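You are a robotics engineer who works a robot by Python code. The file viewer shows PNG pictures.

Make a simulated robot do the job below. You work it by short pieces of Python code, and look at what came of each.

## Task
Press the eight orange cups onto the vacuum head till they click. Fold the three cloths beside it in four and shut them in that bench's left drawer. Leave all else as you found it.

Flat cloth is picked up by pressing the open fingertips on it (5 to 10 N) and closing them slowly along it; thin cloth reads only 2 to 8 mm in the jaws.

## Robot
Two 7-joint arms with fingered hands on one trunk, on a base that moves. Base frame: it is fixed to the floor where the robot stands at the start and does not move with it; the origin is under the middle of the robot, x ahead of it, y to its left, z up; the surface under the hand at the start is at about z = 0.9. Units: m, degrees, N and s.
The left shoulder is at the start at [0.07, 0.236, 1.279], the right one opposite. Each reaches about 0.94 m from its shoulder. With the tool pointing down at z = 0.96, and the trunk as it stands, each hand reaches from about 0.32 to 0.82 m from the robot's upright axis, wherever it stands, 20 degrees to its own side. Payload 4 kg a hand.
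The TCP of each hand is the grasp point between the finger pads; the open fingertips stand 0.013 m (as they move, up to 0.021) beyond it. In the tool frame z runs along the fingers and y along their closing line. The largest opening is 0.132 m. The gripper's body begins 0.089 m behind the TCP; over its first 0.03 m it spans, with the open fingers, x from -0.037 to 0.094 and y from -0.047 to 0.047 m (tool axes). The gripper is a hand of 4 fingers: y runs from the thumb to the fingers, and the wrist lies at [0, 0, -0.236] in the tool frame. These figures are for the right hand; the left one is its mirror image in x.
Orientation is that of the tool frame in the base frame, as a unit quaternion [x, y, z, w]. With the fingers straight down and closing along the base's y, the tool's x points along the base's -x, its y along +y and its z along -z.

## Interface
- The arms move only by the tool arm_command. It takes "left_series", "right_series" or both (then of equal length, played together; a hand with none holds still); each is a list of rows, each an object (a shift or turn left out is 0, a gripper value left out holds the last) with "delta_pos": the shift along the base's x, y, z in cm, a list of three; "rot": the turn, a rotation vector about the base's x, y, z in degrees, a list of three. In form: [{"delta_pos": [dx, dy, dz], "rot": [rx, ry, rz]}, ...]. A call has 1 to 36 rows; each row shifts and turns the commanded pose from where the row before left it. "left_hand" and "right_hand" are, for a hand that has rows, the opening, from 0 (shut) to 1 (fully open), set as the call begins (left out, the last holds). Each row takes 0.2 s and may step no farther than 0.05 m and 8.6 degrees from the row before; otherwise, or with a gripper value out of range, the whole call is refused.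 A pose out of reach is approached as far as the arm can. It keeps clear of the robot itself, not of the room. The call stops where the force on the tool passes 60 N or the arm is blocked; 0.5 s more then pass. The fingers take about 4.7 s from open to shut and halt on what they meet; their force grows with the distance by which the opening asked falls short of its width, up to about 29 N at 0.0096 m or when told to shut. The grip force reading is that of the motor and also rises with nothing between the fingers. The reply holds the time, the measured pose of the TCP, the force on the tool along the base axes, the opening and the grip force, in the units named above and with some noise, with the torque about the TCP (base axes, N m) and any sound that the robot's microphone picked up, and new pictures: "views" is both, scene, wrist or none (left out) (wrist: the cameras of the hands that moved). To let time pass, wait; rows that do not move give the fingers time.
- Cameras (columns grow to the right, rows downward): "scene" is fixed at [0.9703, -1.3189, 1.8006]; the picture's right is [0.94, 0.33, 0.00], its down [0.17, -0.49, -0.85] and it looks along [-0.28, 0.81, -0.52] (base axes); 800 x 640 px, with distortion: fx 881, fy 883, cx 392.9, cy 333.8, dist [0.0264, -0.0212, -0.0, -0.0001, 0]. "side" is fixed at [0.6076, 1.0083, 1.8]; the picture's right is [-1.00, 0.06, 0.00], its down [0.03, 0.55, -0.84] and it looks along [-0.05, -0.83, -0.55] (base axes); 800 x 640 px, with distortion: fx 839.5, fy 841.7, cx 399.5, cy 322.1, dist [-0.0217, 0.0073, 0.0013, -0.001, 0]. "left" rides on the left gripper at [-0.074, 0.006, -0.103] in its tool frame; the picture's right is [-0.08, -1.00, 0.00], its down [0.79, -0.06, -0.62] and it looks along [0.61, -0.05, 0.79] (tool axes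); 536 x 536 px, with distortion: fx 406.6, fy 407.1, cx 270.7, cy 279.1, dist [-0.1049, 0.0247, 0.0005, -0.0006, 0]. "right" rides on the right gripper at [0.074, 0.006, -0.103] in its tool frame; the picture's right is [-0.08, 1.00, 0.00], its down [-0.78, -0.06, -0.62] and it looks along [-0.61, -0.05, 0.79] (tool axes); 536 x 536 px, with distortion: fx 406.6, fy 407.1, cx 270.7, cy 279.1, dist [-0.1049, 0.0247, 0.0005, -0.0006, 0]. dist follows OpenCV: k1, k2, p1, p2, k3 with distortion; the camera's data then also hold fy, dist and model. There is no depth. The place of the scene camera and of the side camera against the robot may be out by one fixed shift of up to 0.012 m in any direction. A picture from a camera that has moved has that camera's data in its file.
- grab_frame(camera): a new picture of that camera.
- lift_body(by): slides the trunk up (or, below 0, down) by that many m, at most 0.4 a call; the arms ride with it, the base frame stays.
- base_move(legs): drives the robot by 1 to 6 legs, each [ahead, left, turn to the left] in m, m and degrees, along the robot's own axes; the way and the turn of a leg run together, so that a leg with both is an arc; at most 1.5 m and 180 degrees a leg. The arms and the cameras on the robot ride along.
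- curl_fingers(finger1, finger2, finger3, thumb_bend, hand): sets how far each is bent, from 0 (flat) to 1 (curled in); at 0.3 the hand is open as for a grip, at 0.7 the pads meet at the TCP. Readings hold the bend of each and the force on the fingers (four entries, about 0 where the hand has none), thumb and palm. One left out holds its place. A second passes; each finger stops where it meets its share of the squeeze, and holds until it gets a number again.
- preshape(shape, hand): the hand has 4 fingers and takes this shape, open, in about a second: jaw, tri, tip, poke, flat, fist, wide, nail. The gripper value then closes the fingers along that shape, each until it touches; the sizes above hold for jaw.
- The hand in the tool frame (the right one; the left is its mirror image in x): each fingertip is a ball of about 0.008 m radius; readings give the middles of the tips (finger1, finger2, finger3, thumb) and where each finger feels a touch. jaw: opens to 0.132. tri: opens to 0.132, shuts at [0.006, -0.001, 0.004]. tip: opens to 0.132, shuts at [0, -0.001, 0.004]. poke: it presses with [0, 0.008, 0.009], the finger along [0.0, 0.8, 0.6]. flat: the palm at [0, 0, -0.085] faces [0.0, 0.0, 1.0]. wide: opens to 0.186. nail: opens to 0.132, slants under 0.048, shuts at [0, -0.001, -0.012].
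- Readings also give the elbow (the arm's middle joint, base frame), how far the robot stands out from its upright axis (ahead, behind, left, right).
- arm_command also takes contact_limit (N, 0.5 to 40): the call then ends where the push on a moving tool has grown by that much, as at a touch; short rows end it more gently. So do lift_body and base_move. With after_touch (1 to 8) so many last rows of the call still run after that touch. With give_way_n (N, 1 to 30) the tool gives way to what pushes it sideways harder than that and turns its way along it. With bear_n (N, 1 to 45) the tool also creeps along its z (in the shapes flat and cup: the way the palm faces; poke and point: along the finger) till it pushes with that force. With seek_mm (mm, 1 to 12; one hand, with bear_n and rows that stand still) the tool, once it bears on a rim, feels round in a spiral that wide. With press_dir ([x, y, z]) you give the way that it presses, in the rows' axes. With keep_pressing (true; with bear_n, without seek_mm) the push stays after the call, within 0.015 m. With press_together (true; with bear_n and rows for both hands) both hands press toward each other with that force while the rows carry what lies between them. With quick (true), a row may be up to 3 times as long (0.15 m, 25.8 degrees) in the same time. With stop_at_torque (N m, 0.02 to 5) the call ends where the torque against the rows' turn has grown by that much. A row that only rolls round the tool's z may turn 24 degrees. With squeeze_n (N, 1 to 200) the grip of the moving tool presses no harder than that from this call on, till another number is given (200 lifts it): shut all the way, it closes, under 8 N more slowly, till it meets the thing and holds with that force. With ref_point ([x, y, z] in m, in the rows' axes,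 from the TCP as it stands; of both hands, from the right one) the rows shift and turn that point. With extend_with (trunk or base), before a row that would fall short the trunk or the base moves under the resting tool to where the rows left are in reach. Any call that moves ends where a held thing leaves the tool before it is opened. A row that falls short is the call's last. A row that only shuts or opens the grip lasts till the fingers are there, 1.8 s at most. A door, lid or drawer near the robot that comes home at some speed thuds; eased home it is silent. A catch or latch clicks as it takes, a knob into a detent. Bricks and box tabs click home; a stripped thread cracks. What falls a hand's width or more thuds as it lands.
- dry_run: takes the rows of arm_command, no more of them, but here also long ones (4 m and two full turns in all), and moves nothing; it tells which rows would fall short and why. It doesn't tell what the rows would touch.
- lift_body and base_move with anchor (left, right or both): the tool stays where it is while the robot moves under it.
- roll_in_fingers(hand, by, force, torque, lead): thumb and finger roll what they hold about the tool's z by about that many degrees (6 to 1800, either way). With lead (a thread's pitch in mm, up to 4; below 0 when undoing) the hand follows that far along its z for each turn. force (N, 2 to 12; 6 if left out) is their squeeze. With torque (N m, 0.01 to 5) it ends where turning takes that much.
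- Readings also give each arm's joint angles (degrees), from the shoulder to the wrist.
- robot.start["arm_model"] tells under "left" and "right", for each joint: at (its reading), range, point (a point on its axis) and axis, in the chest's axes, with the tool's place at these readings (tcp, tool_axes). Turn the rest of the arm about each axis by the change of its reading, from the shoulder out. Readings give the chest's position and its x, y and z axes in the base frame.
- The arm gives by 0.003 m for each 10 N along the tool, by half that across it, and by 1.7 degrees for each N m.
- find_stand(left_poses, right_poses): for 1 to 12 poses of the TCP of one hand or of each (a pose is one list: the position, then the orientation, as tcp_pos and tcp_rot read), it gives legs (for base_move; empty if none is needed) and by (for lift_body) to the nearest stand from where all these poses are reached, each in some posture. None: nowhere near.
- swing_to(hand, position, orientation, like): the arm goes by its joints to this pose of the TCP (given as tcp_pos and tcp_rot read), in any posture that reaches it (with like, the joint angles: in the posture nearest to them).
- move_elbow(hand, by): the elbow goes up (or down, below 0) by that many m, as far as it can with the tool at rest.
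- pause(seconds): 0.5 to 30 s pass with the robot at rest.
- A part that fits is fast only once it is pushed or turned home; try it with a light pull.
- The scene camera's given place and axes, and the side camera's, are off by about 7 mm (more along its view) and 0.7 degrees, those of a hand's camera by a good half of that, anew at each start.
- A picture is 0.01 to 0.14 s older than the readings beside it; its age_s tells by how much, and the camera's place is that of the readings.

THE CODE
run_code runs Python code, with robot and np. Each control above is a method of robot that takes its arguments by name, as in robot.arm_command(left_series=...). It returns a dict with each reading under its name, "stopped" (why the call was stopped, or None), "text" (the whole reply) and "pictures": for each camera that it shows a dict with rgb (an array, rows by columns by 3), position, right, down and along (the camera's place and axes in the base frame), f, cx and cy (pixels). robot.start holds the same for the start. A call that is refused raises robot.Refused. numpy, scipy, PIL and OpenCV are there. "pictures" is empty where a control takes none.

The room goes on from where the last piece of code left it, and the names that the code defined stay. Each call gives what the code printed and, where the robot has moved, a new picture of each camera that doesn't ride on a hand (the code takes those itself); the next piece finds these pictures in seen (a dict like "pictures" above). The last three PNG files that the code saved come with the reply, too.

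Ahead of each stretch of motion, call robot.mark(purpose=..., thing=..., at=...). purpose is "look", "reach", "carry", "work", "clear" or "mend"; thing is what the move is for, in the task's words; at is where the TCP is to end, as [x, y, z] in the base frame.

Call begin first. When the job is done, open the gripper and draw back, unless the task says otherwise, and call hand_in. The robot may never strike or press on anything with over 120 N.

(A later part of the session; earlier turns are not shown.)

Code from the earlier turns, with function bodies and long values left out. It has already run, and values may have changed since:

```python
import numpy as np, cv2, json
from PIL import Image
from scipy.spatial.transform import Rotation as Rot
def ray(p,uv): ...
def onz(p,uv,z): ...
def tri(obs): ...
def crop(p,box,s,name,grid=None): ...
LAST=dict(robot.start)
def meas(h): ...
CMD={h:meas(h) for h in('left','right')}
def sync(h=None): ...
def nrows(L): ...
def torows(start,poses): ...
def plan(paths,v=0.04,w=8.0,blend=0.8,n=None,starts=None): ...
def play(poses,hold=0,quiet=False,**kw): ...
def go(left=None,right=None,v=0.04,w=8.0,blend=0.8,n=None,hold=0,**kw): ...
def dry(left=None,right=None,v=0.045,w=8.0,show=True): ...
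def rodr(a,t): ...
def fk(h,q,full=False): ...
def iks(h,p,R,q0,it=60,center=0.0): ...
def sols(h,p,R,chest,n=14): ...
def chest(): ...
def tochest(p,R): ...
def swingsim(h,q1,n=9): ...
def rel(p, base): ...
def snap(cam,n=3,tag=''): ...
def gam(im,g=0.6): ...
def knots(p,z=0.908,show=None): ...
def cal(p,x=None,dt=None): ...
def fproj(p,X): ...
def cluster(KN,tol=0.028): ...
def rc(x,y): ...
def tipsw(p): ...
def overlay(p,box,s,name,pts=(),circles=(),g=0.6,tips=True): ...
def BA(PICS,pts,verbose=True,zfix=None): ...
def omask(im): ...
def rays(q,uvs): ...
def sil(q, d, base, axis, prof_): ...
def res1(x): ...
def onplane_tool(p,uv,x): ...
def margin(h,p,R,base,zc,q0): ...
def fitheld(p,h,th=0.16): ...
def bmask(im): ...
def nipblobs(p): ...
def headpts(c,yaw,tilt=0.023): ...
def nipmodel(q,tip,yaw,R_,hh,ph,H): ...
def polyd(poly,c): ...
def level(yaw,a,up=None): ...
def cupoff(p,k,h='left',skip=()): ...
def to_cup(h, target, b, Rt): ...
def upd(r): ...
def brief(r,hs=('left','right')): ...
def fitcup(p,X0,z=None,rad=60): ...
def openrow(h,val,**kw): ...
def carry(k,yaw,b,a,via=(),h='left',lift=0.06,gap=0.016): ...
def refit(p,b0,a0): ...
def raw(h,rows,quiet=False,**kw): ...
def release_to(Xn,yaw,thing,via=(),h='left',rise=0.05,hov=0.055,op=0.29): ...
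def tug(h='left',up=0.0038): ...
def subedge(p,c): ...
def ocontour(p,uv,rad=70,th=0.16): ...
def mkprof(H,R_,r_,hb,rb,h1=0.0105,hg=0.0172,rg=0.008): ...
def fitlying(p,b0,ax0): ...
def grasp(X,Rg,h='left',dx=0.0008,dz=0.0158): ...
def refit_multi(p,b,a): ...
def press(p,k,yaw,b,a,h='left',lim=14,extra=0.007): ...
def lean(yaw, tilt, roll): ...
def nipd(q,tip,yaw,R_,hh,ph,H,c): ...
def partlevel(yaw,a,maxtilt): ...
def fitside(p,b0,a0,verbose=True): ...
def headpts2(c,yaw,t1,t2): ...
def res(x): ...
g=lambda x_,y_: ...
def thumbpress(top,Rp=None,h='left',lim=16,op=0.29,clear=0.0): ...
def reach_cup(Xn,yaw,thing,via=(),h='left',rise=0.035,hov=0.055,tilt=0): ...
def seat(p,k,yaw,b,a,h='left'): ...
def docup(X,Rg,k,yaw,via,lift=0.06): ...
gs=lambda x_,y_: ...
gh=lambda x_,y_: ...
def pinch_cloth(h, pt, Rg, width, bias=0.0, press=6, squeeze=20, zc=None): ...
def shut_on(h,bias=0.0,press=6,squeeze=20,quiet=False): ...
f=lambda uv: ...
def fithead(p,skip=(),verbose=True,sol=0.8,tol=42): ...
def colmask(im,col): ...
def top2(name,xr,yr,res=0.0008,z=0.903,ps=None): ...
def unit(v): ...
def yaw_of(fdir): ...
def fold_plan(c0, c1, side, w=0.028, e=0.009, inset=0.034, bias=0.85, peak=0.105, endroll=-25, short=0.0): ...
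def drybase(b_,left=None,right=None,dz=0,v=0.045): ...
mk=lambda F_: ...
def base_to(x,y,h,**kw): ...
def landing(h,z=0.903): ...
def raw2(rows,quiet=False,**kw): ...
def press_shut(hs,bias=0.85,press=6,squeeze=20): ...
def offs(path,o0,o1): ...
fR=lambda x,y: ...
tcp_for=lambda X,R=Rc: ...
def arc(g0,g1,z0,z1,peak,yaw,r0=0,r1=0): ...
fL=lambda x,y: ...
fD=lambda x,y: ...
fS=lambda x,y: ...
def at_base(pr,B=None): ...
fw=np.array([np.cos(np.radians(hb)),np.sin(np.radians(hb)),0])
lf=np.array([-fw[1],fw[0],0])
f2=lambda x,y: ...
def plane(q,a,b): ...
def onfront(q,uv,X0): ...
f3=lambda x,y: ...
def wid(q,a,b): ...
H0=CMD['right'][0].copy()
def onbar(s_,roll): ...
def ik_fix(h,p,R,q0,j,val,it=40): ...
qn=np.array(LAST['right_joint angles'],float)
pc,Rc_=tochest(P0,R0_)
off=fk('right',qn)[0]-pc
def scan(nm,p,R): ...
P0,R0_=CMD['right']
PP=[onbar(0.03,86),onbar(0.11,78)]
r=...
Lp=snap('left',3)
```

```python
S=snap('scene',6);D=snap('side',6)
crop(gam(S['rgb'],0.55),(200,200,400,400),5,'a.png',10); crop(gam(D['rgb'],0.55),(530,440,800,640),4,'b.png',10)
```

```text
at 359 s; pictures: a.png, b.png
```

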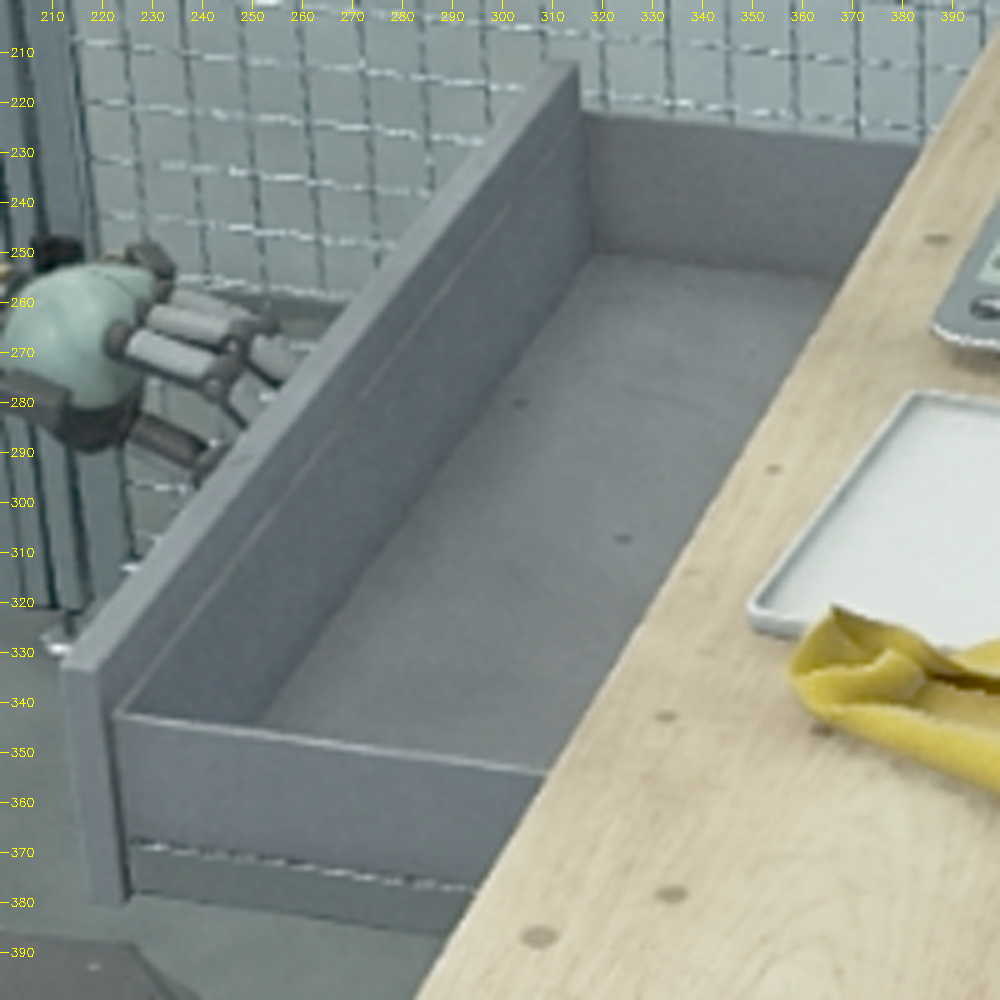

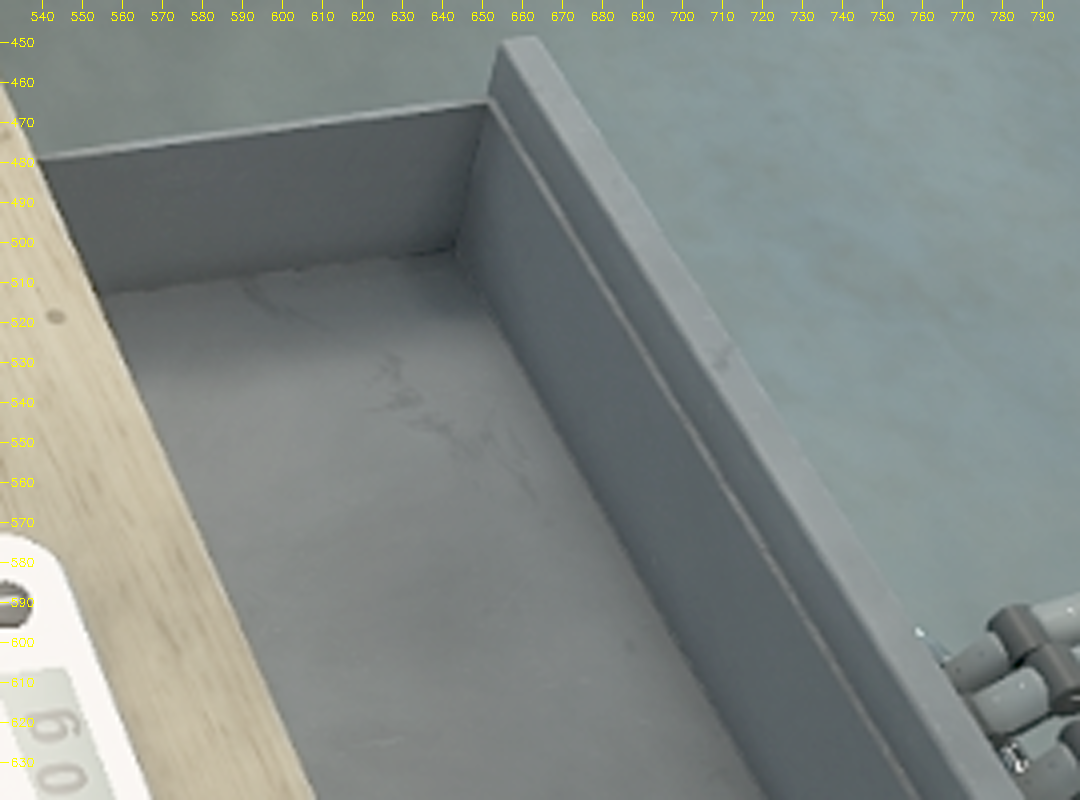

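```python
qS,qD=cal(S),cal(D); qL=cal(Lp)
fS=lambda x,y:(200+(x+.5)/5-.5,200+(y+.5)/5-.5); fD=lambda x,y:(530+(x+.5)/4-.5,440+(y+.5)/4-.5)
A_,e=tri([(qS,fS(120,714)),(qD,fD(489,101))]); print('rim R front',A_,e)
print('front top inner R',tri([(qS,fS(92,670)),(qD,fD(501,40))]))
def vert(q,uv,X):
    o,d=ray(q,uv); t=((X-o)[:2]@d[:2])/(d[:2]@d[:2]); return o+t*d
print('floor R front',vert(qD,fD(456,250),A_))
B_=onz(qS,fS(585,113),A_[2]); print('rim L front',B_,'floor L',vert(qS,fS(593,254),B_))
print('floor spot',tri([(qS,fS(520,403)),(qL,fL(58,274))]))
print('dir',unit(B_-A_),np.linalg.norm(B_-A_))
```

```text
rim R front [0.12093401 0.021443   0.8313781 ] [0.0, 0.0]
front top inner R (array([0.1165921 , 0.01208945, 0.85680536]), [0.0006, 0.0006])
floor R front [0.12097166 0.02142463 0.7448843 ]
rim L front [0.05832373 0.63943984 0.8313781 ] floor L [0.05872913 0.63962865 0.74862921]
floor spot (array([0.15399042, 0.38432719, 0.80616888]), [0.0175, 0.0175])
dir [-0.10079569  0.99490715  0.        ] 0.6211603185349347
at 359 s; pictures: none, as the robot has not moved
```

```python
hb=5.9; fw=np.array([np.cos(np.radians(hb)),np.sin(np.radians(hb)),0]); lf=np.array([-fw[1],fw[0],0])
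DA=np.array([0.121,0.0214,0]); ZF=0.747
dw=lambda s_,t_,z: DA+lf*s_+fw*t_+[0,0,z]
print('hang',tri([(qS,(326.5,155.5)),(qL,fL(567,33))]),tri([(qS,(284,152)),(qL,fL(473,45))]),meas('left')[0])
yl=180+hb
LAY=[(dw(0.43,0.10,1.04),lean(yl,0,8)),(dw(0.405,0.112,0.915),lean(yl,0,20)),(dw(0.435,0.112,0.86),lean(yl,0,22)),(dw(0.485,0.112,0.808),lean(yl,0,20)),(dw(0.527,0.112,0.776),lean(yl,0,14))]
r=dry(left=LAY,v=0.02)
sync('right'); P0,R0_=CMD['right']; h0=LAST['robot x, y, heading'][2]
RB=[(P0-R0_.apply([0,0,0.05]),None),(P0-fw*0.06+[0,-0.05,0.09],lean(295,0,55)),(at_base([0.37,-0.22,1.02]),lean(345,-12,22)),(at_base([0.42,-0.24,1.08]),lean(h0+25,0,0))]
r=dry(right=RB,v=0.035,w=7.5)
q=np.array(LAST['right_joint angles'],float)
for p,R in plan({'right':RB},0.035,7.5)['right'][::2]:
    m,q=margin('right',p,R,LAST['robot x, y, heading'],LAST['chest position'][2],q); print(round(m),np.round(q))
```

```text
hang (array([0.01525266, 0.68491023, 0.98653983]), [0.0549, 0.0549]) (array([-0.02377382,  0.63177398,  1.01694266]), [0.0036, 0.0036]) [0.0302 0.6357 1.138 ]
DRY: every row is in reach
left fingertips at the last pose, as now bent (base frame): [[0.155, 0.548, 0.773], [0.179, 0.54, 0.774], [0.201, 0.553, 0.774], [0.177, 0.565, 0.77]]
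DRY: right hand would fall short: row 11, 13 (row 11: joint 4 at its end (1 is at the shoulder); short by 0.011 m and 3.0 degrees; another posture of the arm reaches the last pose; with extend_with the robot looks for a place from which the rows are in reach)
right fingertips at the last pose, as now bent (base frame): [[0.116, 0.155, 1.08], [0.126, 0.183, 1.073], [0.155, 0.18, 1.08], [0.131, 0.175, 1.08]]
31 [-26.   8. -49.  80.  53.  18.  16.]
33 [-33.  14. -49.  92.  51.  14.  11.]
30 [-34.  33. -54. 114.  48.  -7.   7.]
14 [-28.  50. -58. 130.  44. -26.   9.]
5 [-17.  66. -58. 139.  30. -41.  17.]
-1 [ -5.  77. -44. 144. -16. -45.  50.]
0 [ -0.  56. -10. 144. -83. -35.  75.]
3 [ 61.  73. -73. 141. -69. -21.  76.]
7 [  93.   67. -102.  137.  -69.  -10.   69.]
12 [ 111.   58. -120.  132.  -67.   -1.   60.]
16 [ 118.   50. -125.  128.  -68.    6.   51.]
at 359 s; pictures: scene, side
```

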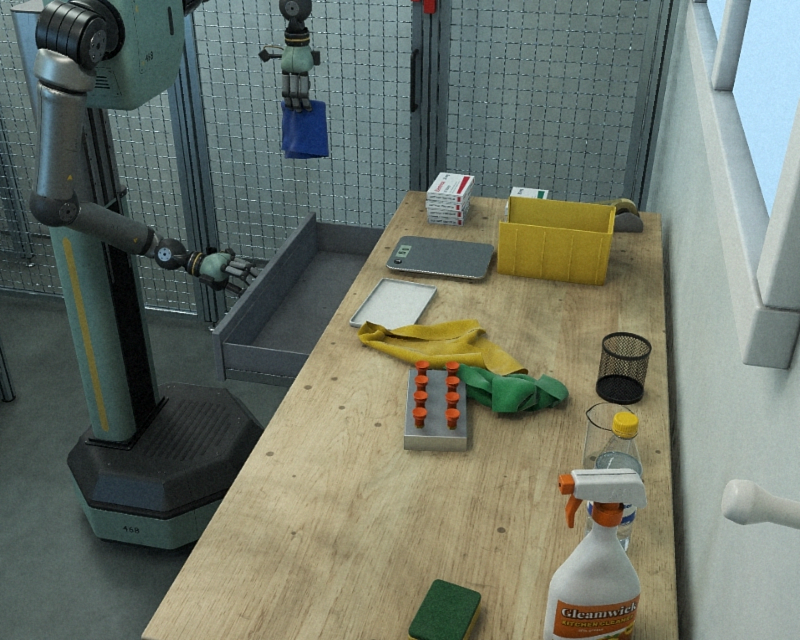

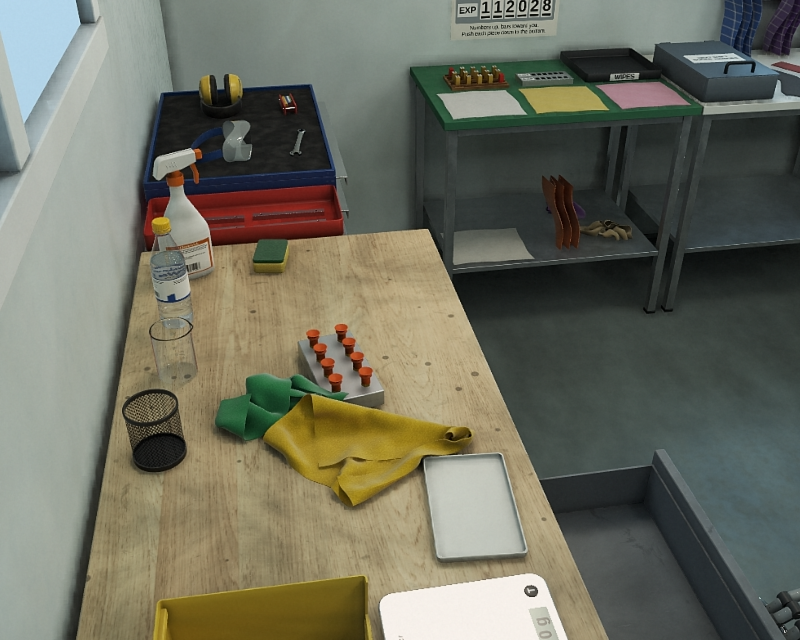

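```python
RB=[(P0-R0_.apply([0,0,0.05]),None),(P0-fw*0.045+[0,-0.03,0.10],lean(285,0,62)),(at_base([0.44,-0.14,0.98]),lean(315,0,40)),(at_base([0.50,-0.19,1.03]),lean(355,-8,15)),(at_base([0.48,-0.22,1.06]),lean(h0+30,0,0))]
r=dry(right=RB,v=0.035,w=7.5)
q=np.array(LAST['right_joint angles'],float)
for p,R in plan({'right':RB},0.035,7.5)['right'][::3]:
    m,q=margin('right',p,R,LAST['robot x, y, heading'],LAST['chest position'][2],q); print(round(m),np.round(q))
S=snap('scene',10);D=snap('side',10)
crop(gam(S['rgb'],0.75),(345,300,585,430),7,'a.png',10); crop(gam(D['rgb'],0.75),(205,360,485,515),6,'b.png',10)
```

```text
DRY: every row is in reach
right fingertips at the last pose, as now bent (base frame): [[0.175, 0.181, 1.059], [0.182, 0.21, 1.052], [0.212, 0.209, 1.059], [0.188, 0.202, 1.059]]
31 [-26.   8. -49.  80.  53.  18.  16.]
31 [-35.  22. -52. 108.  51.   1.   6.]
12 [-23.  44. -51. 132.  38. -35.   9.]
11 [ 14.  61. -44. 133. -39. -41.  75.]
18 [ 54.  61. -70. 126. -60. -25.  81.]
21 [  90.   54. -102.  117.  -63.   -8.   73.]
21 [ 105.   48. -116.  115.  -63.    2.   57.]
18 [ 112.   41. -123.  114.  -66.    8.   42.]
at 359 s; pictures: scene, side, a.png, b.png
```

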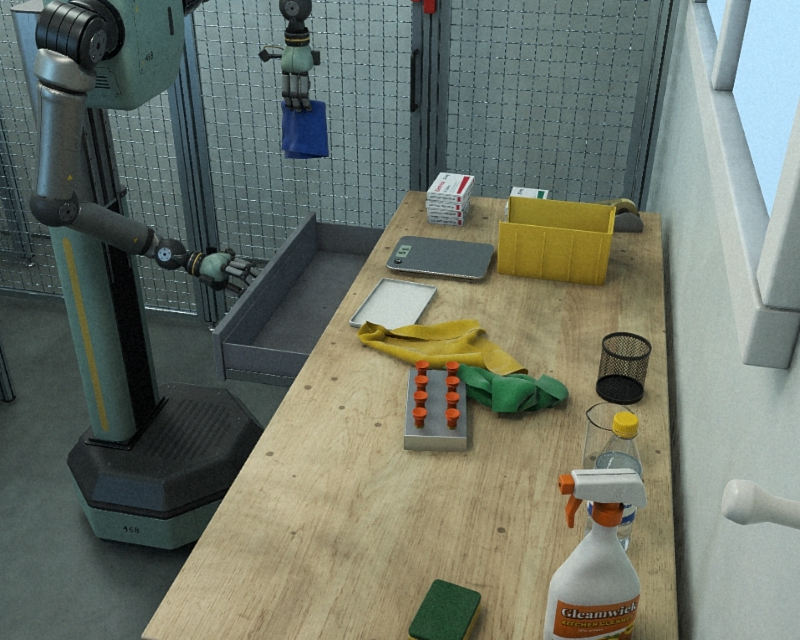

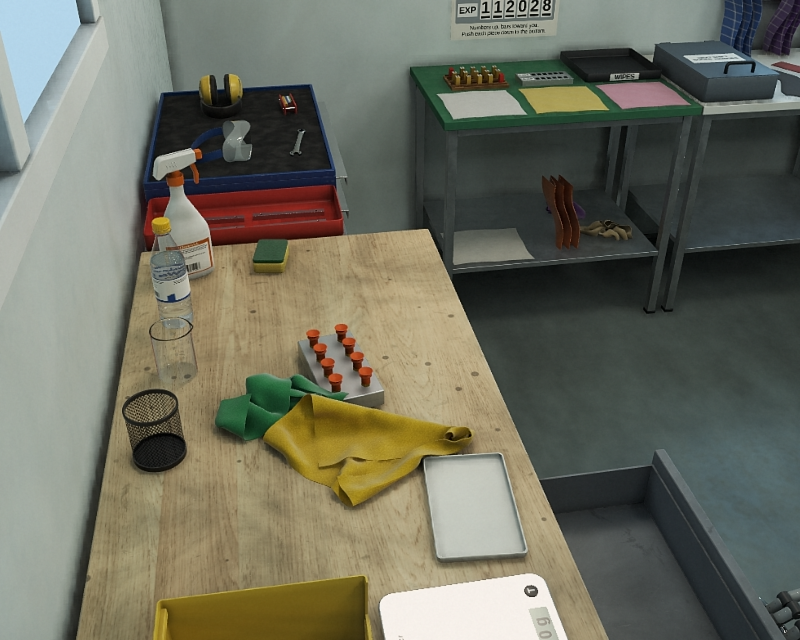

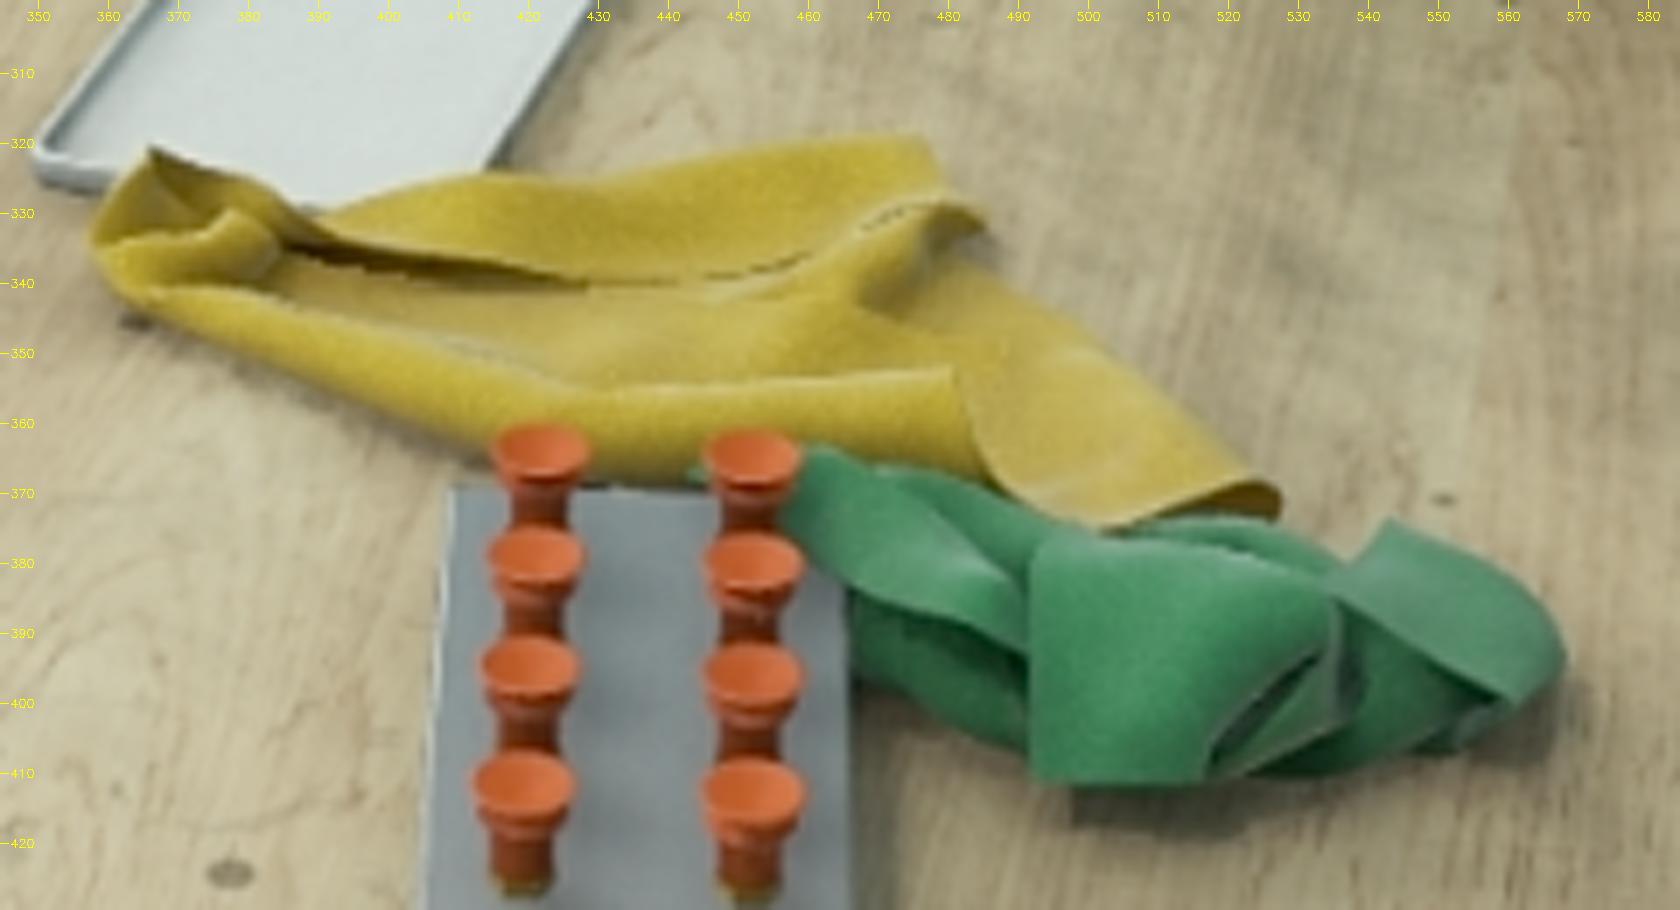

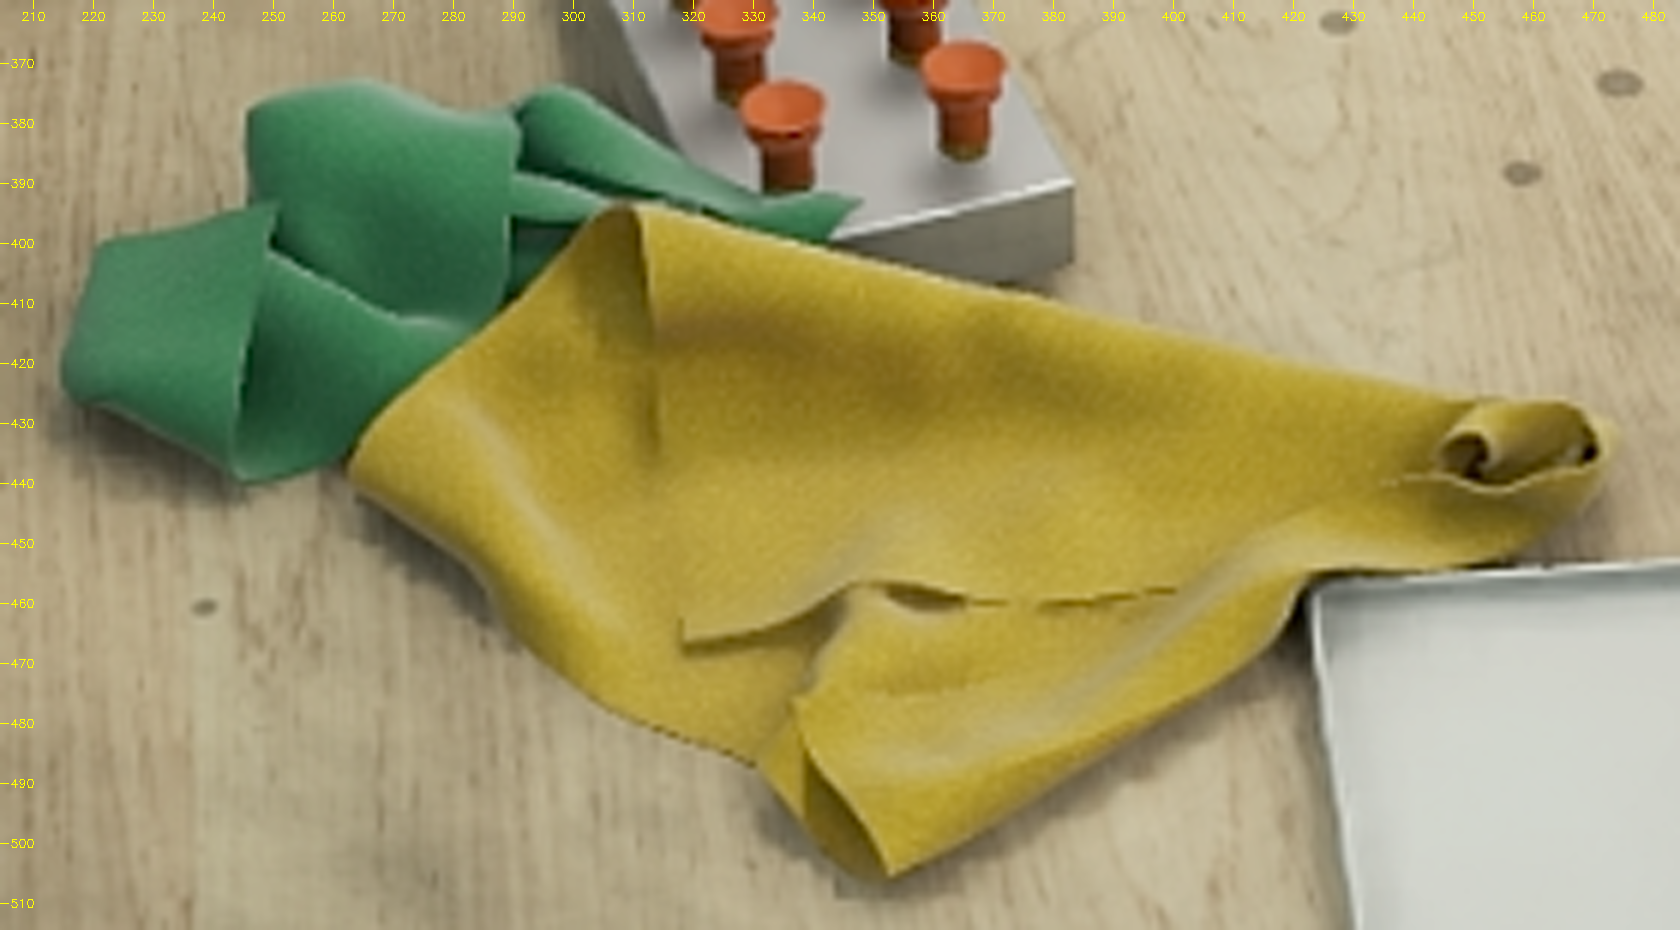

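```python
robot.mark(purpose='clear',thing="handle of the left drawer",at=list(RB[-1][0].round(3)))
r=openrow('right',0.03/0.132)
r=go(right=RB[:1],v=0.015,quiet=True)
robot.mark(purpose='carry',thing='folded blue cloth into the left drawer',at=list(LAY[-1][0].round(3)))
r=go(left=LAY[:2],right=RB[1:],v=0.035,w=7.5)
S=snap('scene',3);Lp=snap('left',3);Rp=snap('right',3)
overlay(Lp,(0,0,536,536),1.7,'a.png',g=0.6); crop(gam(S['rgb'],0.6),(220,130,420,330),4,'b.png')
```

```text
left pos [0.1902 0.4336 0.9155] err mm [ 0.6  2.2 -0.5] dR 0.4 F [0.3, -0.6, -0.3] w 0.0051 g 19.5 ff [0.0, 0.0, 0.0, 0.0, 0.1, 0.0] q [87, 21, -119, 92, -41, 3, 69]
right pos [0.1881 0.2029 1.0595] err mm [1.2 1.3 0.5] dR 0.5 F [0.7, -2.7, -2.0] w 0.0294 g 0.0 ff [0.0, 0.0, 0.0, 0.0, 0.0, 0.0] q [95, 46, -99, 112, -84, 1, 36]
  t 369.4 stopped None
at 370 s; pictures: scene, side, a.png, b.png
```

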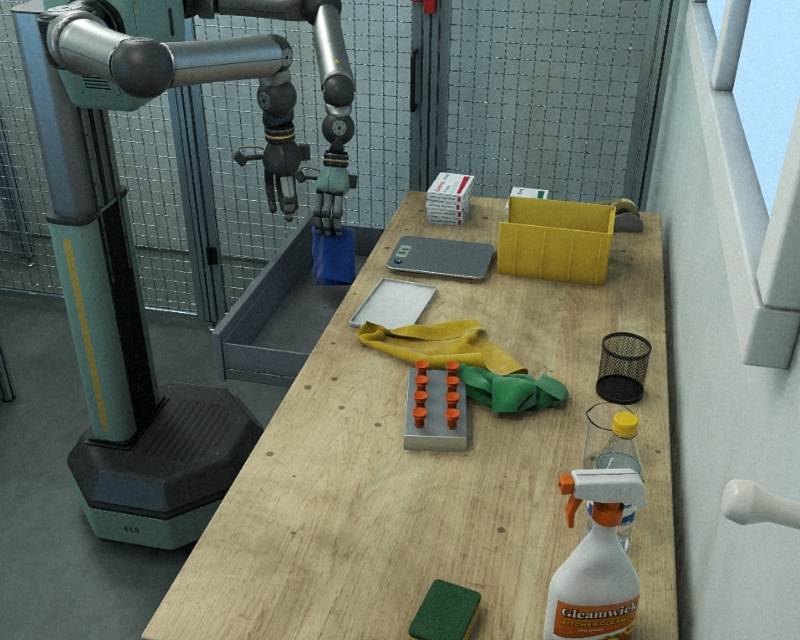

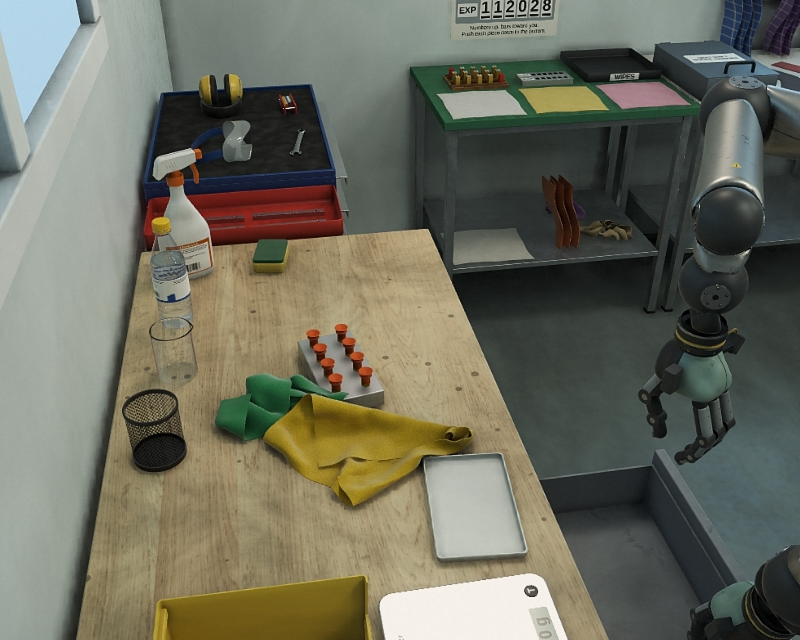

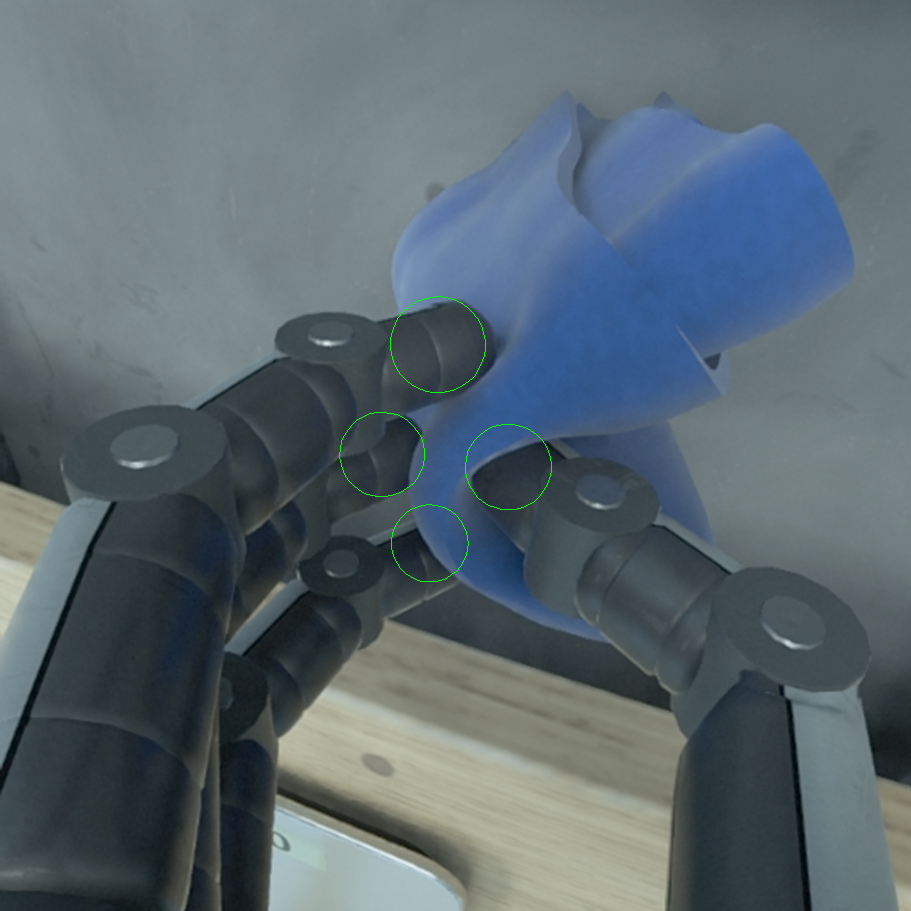

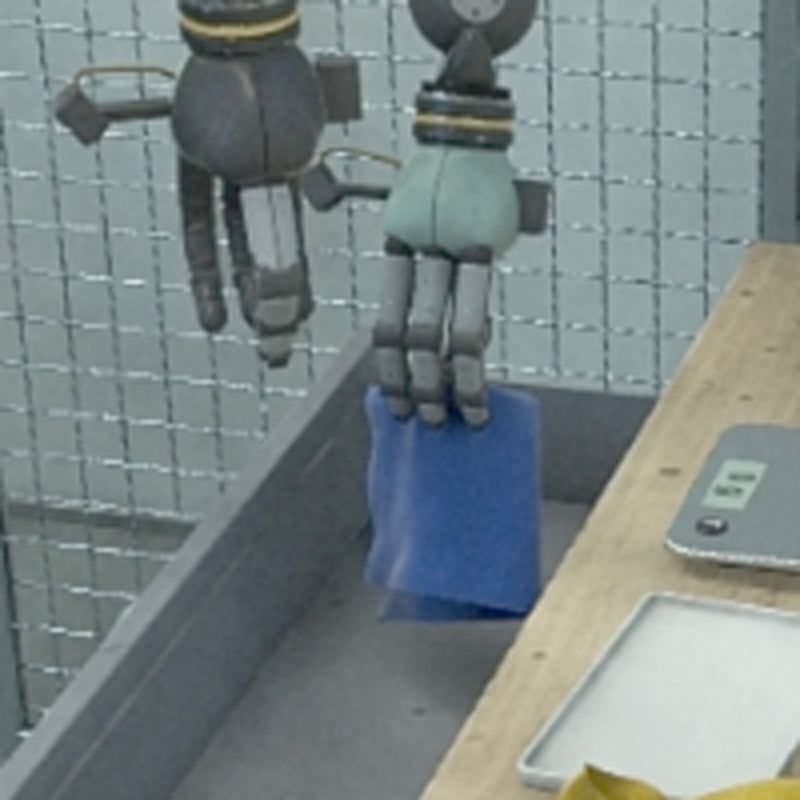

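```python
L2_=[(p+fw*0.006,R) for p,R in LAY[2:]]
r=go(left=L2_,v=0.016)
S=snap('scene',3);Lp=snap('left',3);Rp=snap('right',3)
Image.fromarray(np.hstack([overlay(Lp,(0,0,536,536),1.7,None,g=0.6),overlay(Rp,(0,0,536,536),1.7,None,g=0.6)])).save('a.png'); crop(gam(S['rgb'],0.6),(250,160,400,310),6,'b.png')
```

```text
left pos [0.1833 0.5552 0.7779] err mm [ 0.9  2.5 -1.9] dR 0.5 F [0.2, -1.3, 2.5] w 0.0051 g 20.6 ff [0.0, 0.0, 0.1, 0.1, 0.1, 0.1] q [74, 24, -125, 75, -35, 4, 52]
  t 372.6 stopped None
at 373 s; pictures: scene, side, a.png, b.png
```

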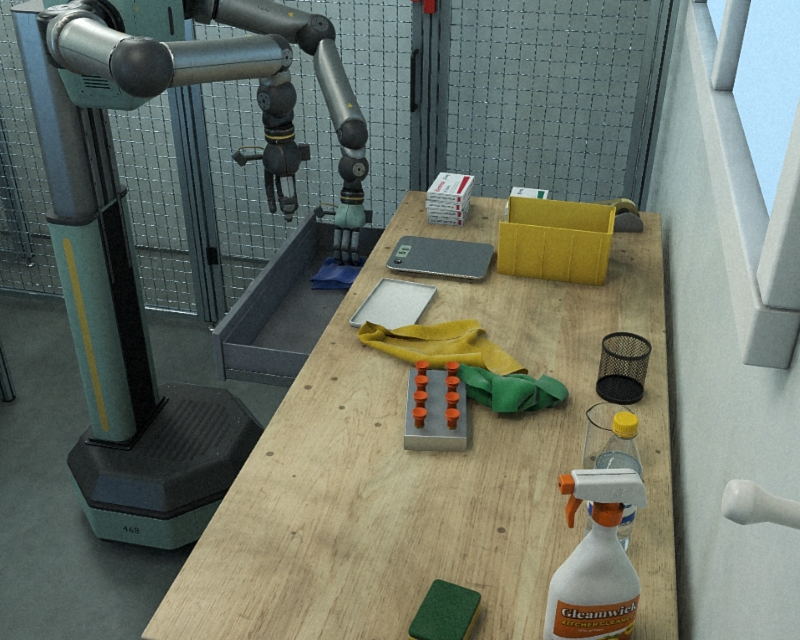

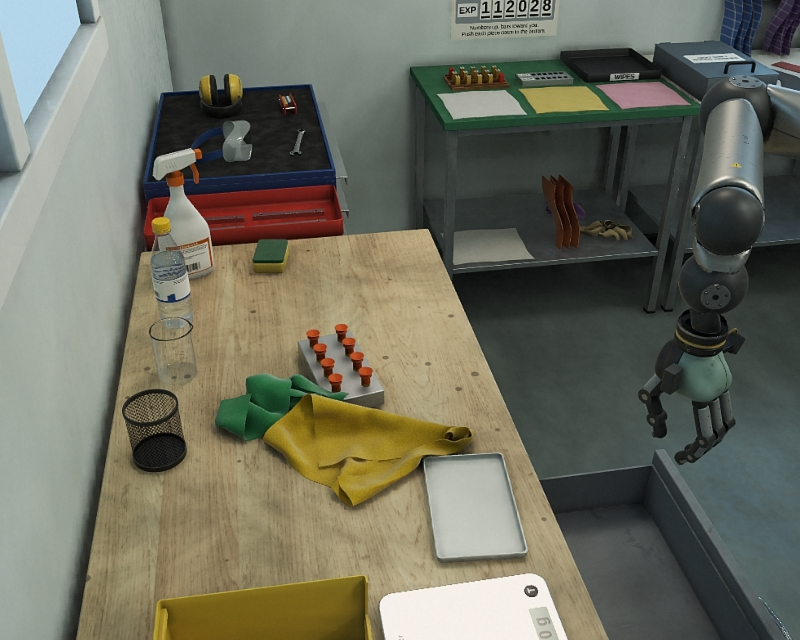

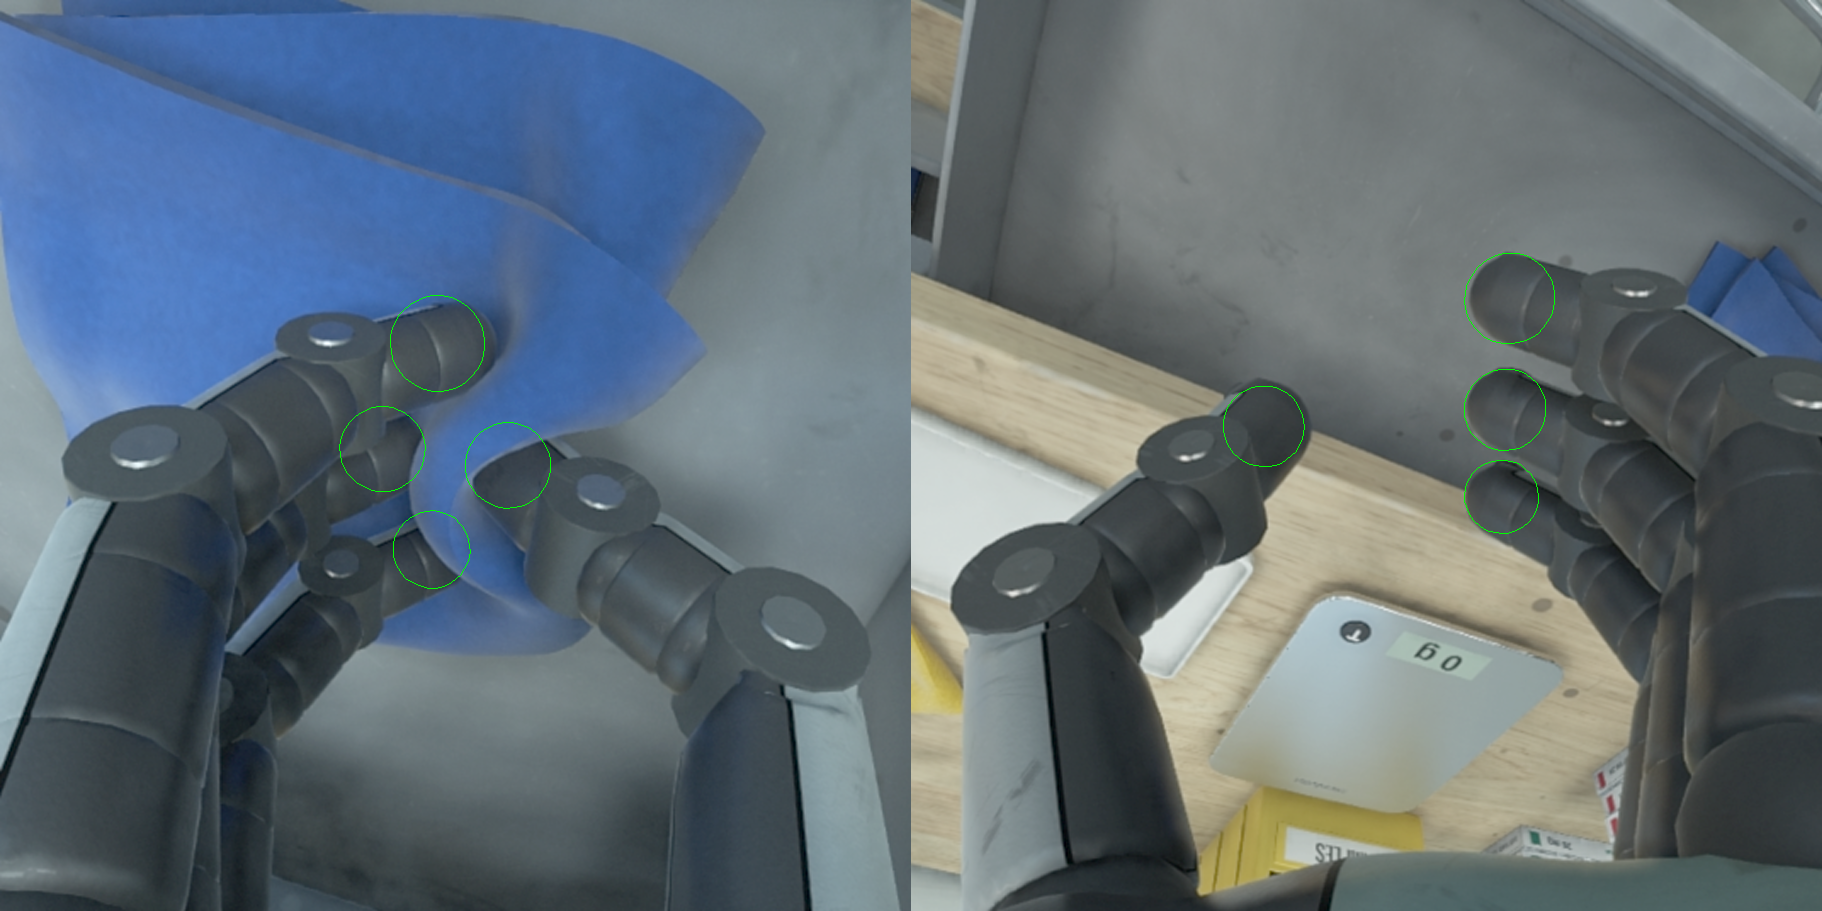

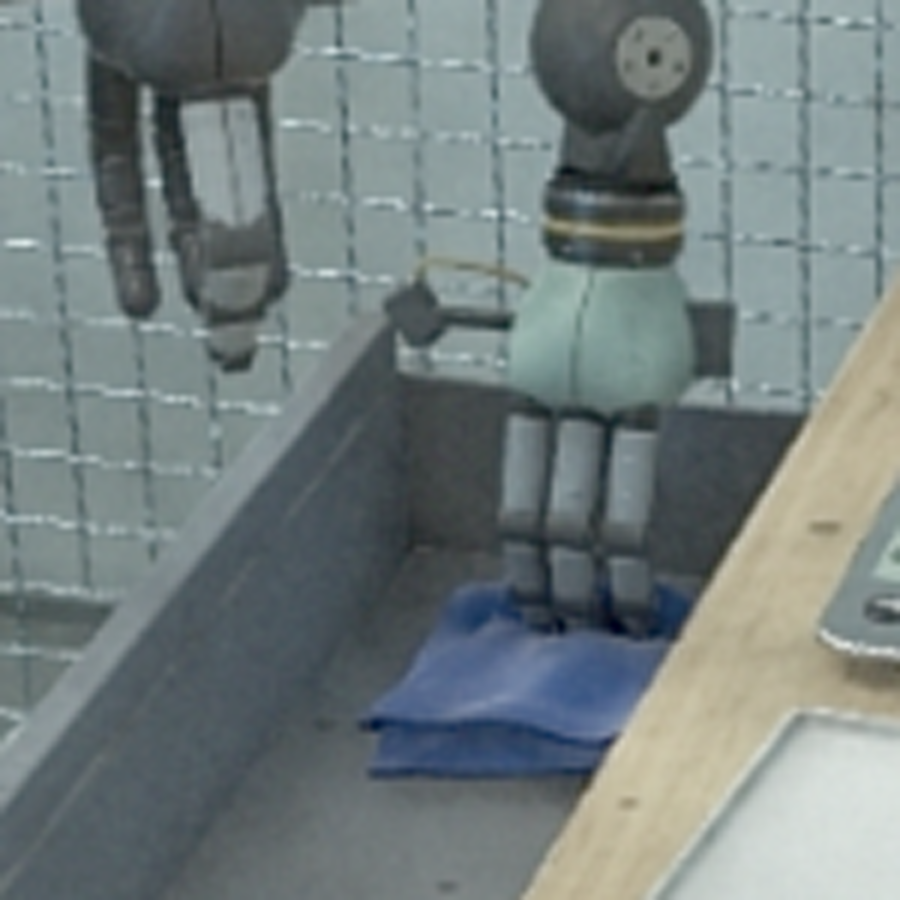

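```python
p=CMD['left'][0]
robot.mark(purpose='clear',thing='folded blue cloth in the drawer',at=list(dw(0.47,0.11,0.95).round(3)))
r=go(left=[(p+[0,0,0.012],None)],n=5,left_hand=0.03/0.132)
r=go(left=[(p+[0,0,0.06],lean(yl,0,8)),(dw(0.47,0.105,0.95),lean(yl,0,0))],v=0.03)
S=snap('scene',3);Lp=snap('left',3)
overlay(Lp,(0,0,536,536),1.7,'a.png',g=0.6); crop(gam(S['rgb'],0.6),(280,220,400,310),8,'b.png')
```

```text
left pos [0.1836 0.5545 0.789 ] err mm [ 0.6  3.2 -1. ] dR 0.4 F [0.2, -0.4, -0.1] w 0.0234 g 1.3 ff [0.1, 0.0, 0.0, 0.0, 0.1, 0.1] q [75, 25, -125, 77, -36, 3, 53]
  t 374.7 stopped None 
left pos [0.1761 0.4962 0.9507] err mm [ 1.   3.5 -0.7] dR 0.3 F [0.5, 0.0, -0.1] w 0.0294 g 0.1 ff [0.0, 0.0, 0.0, 0.0, 0.1, 0.0] q [93, 16, -117, 94, -63, 1, 76]
  t 376.8 stopped None
at 377 s; pictures: scene, side, a.png, b.png
```

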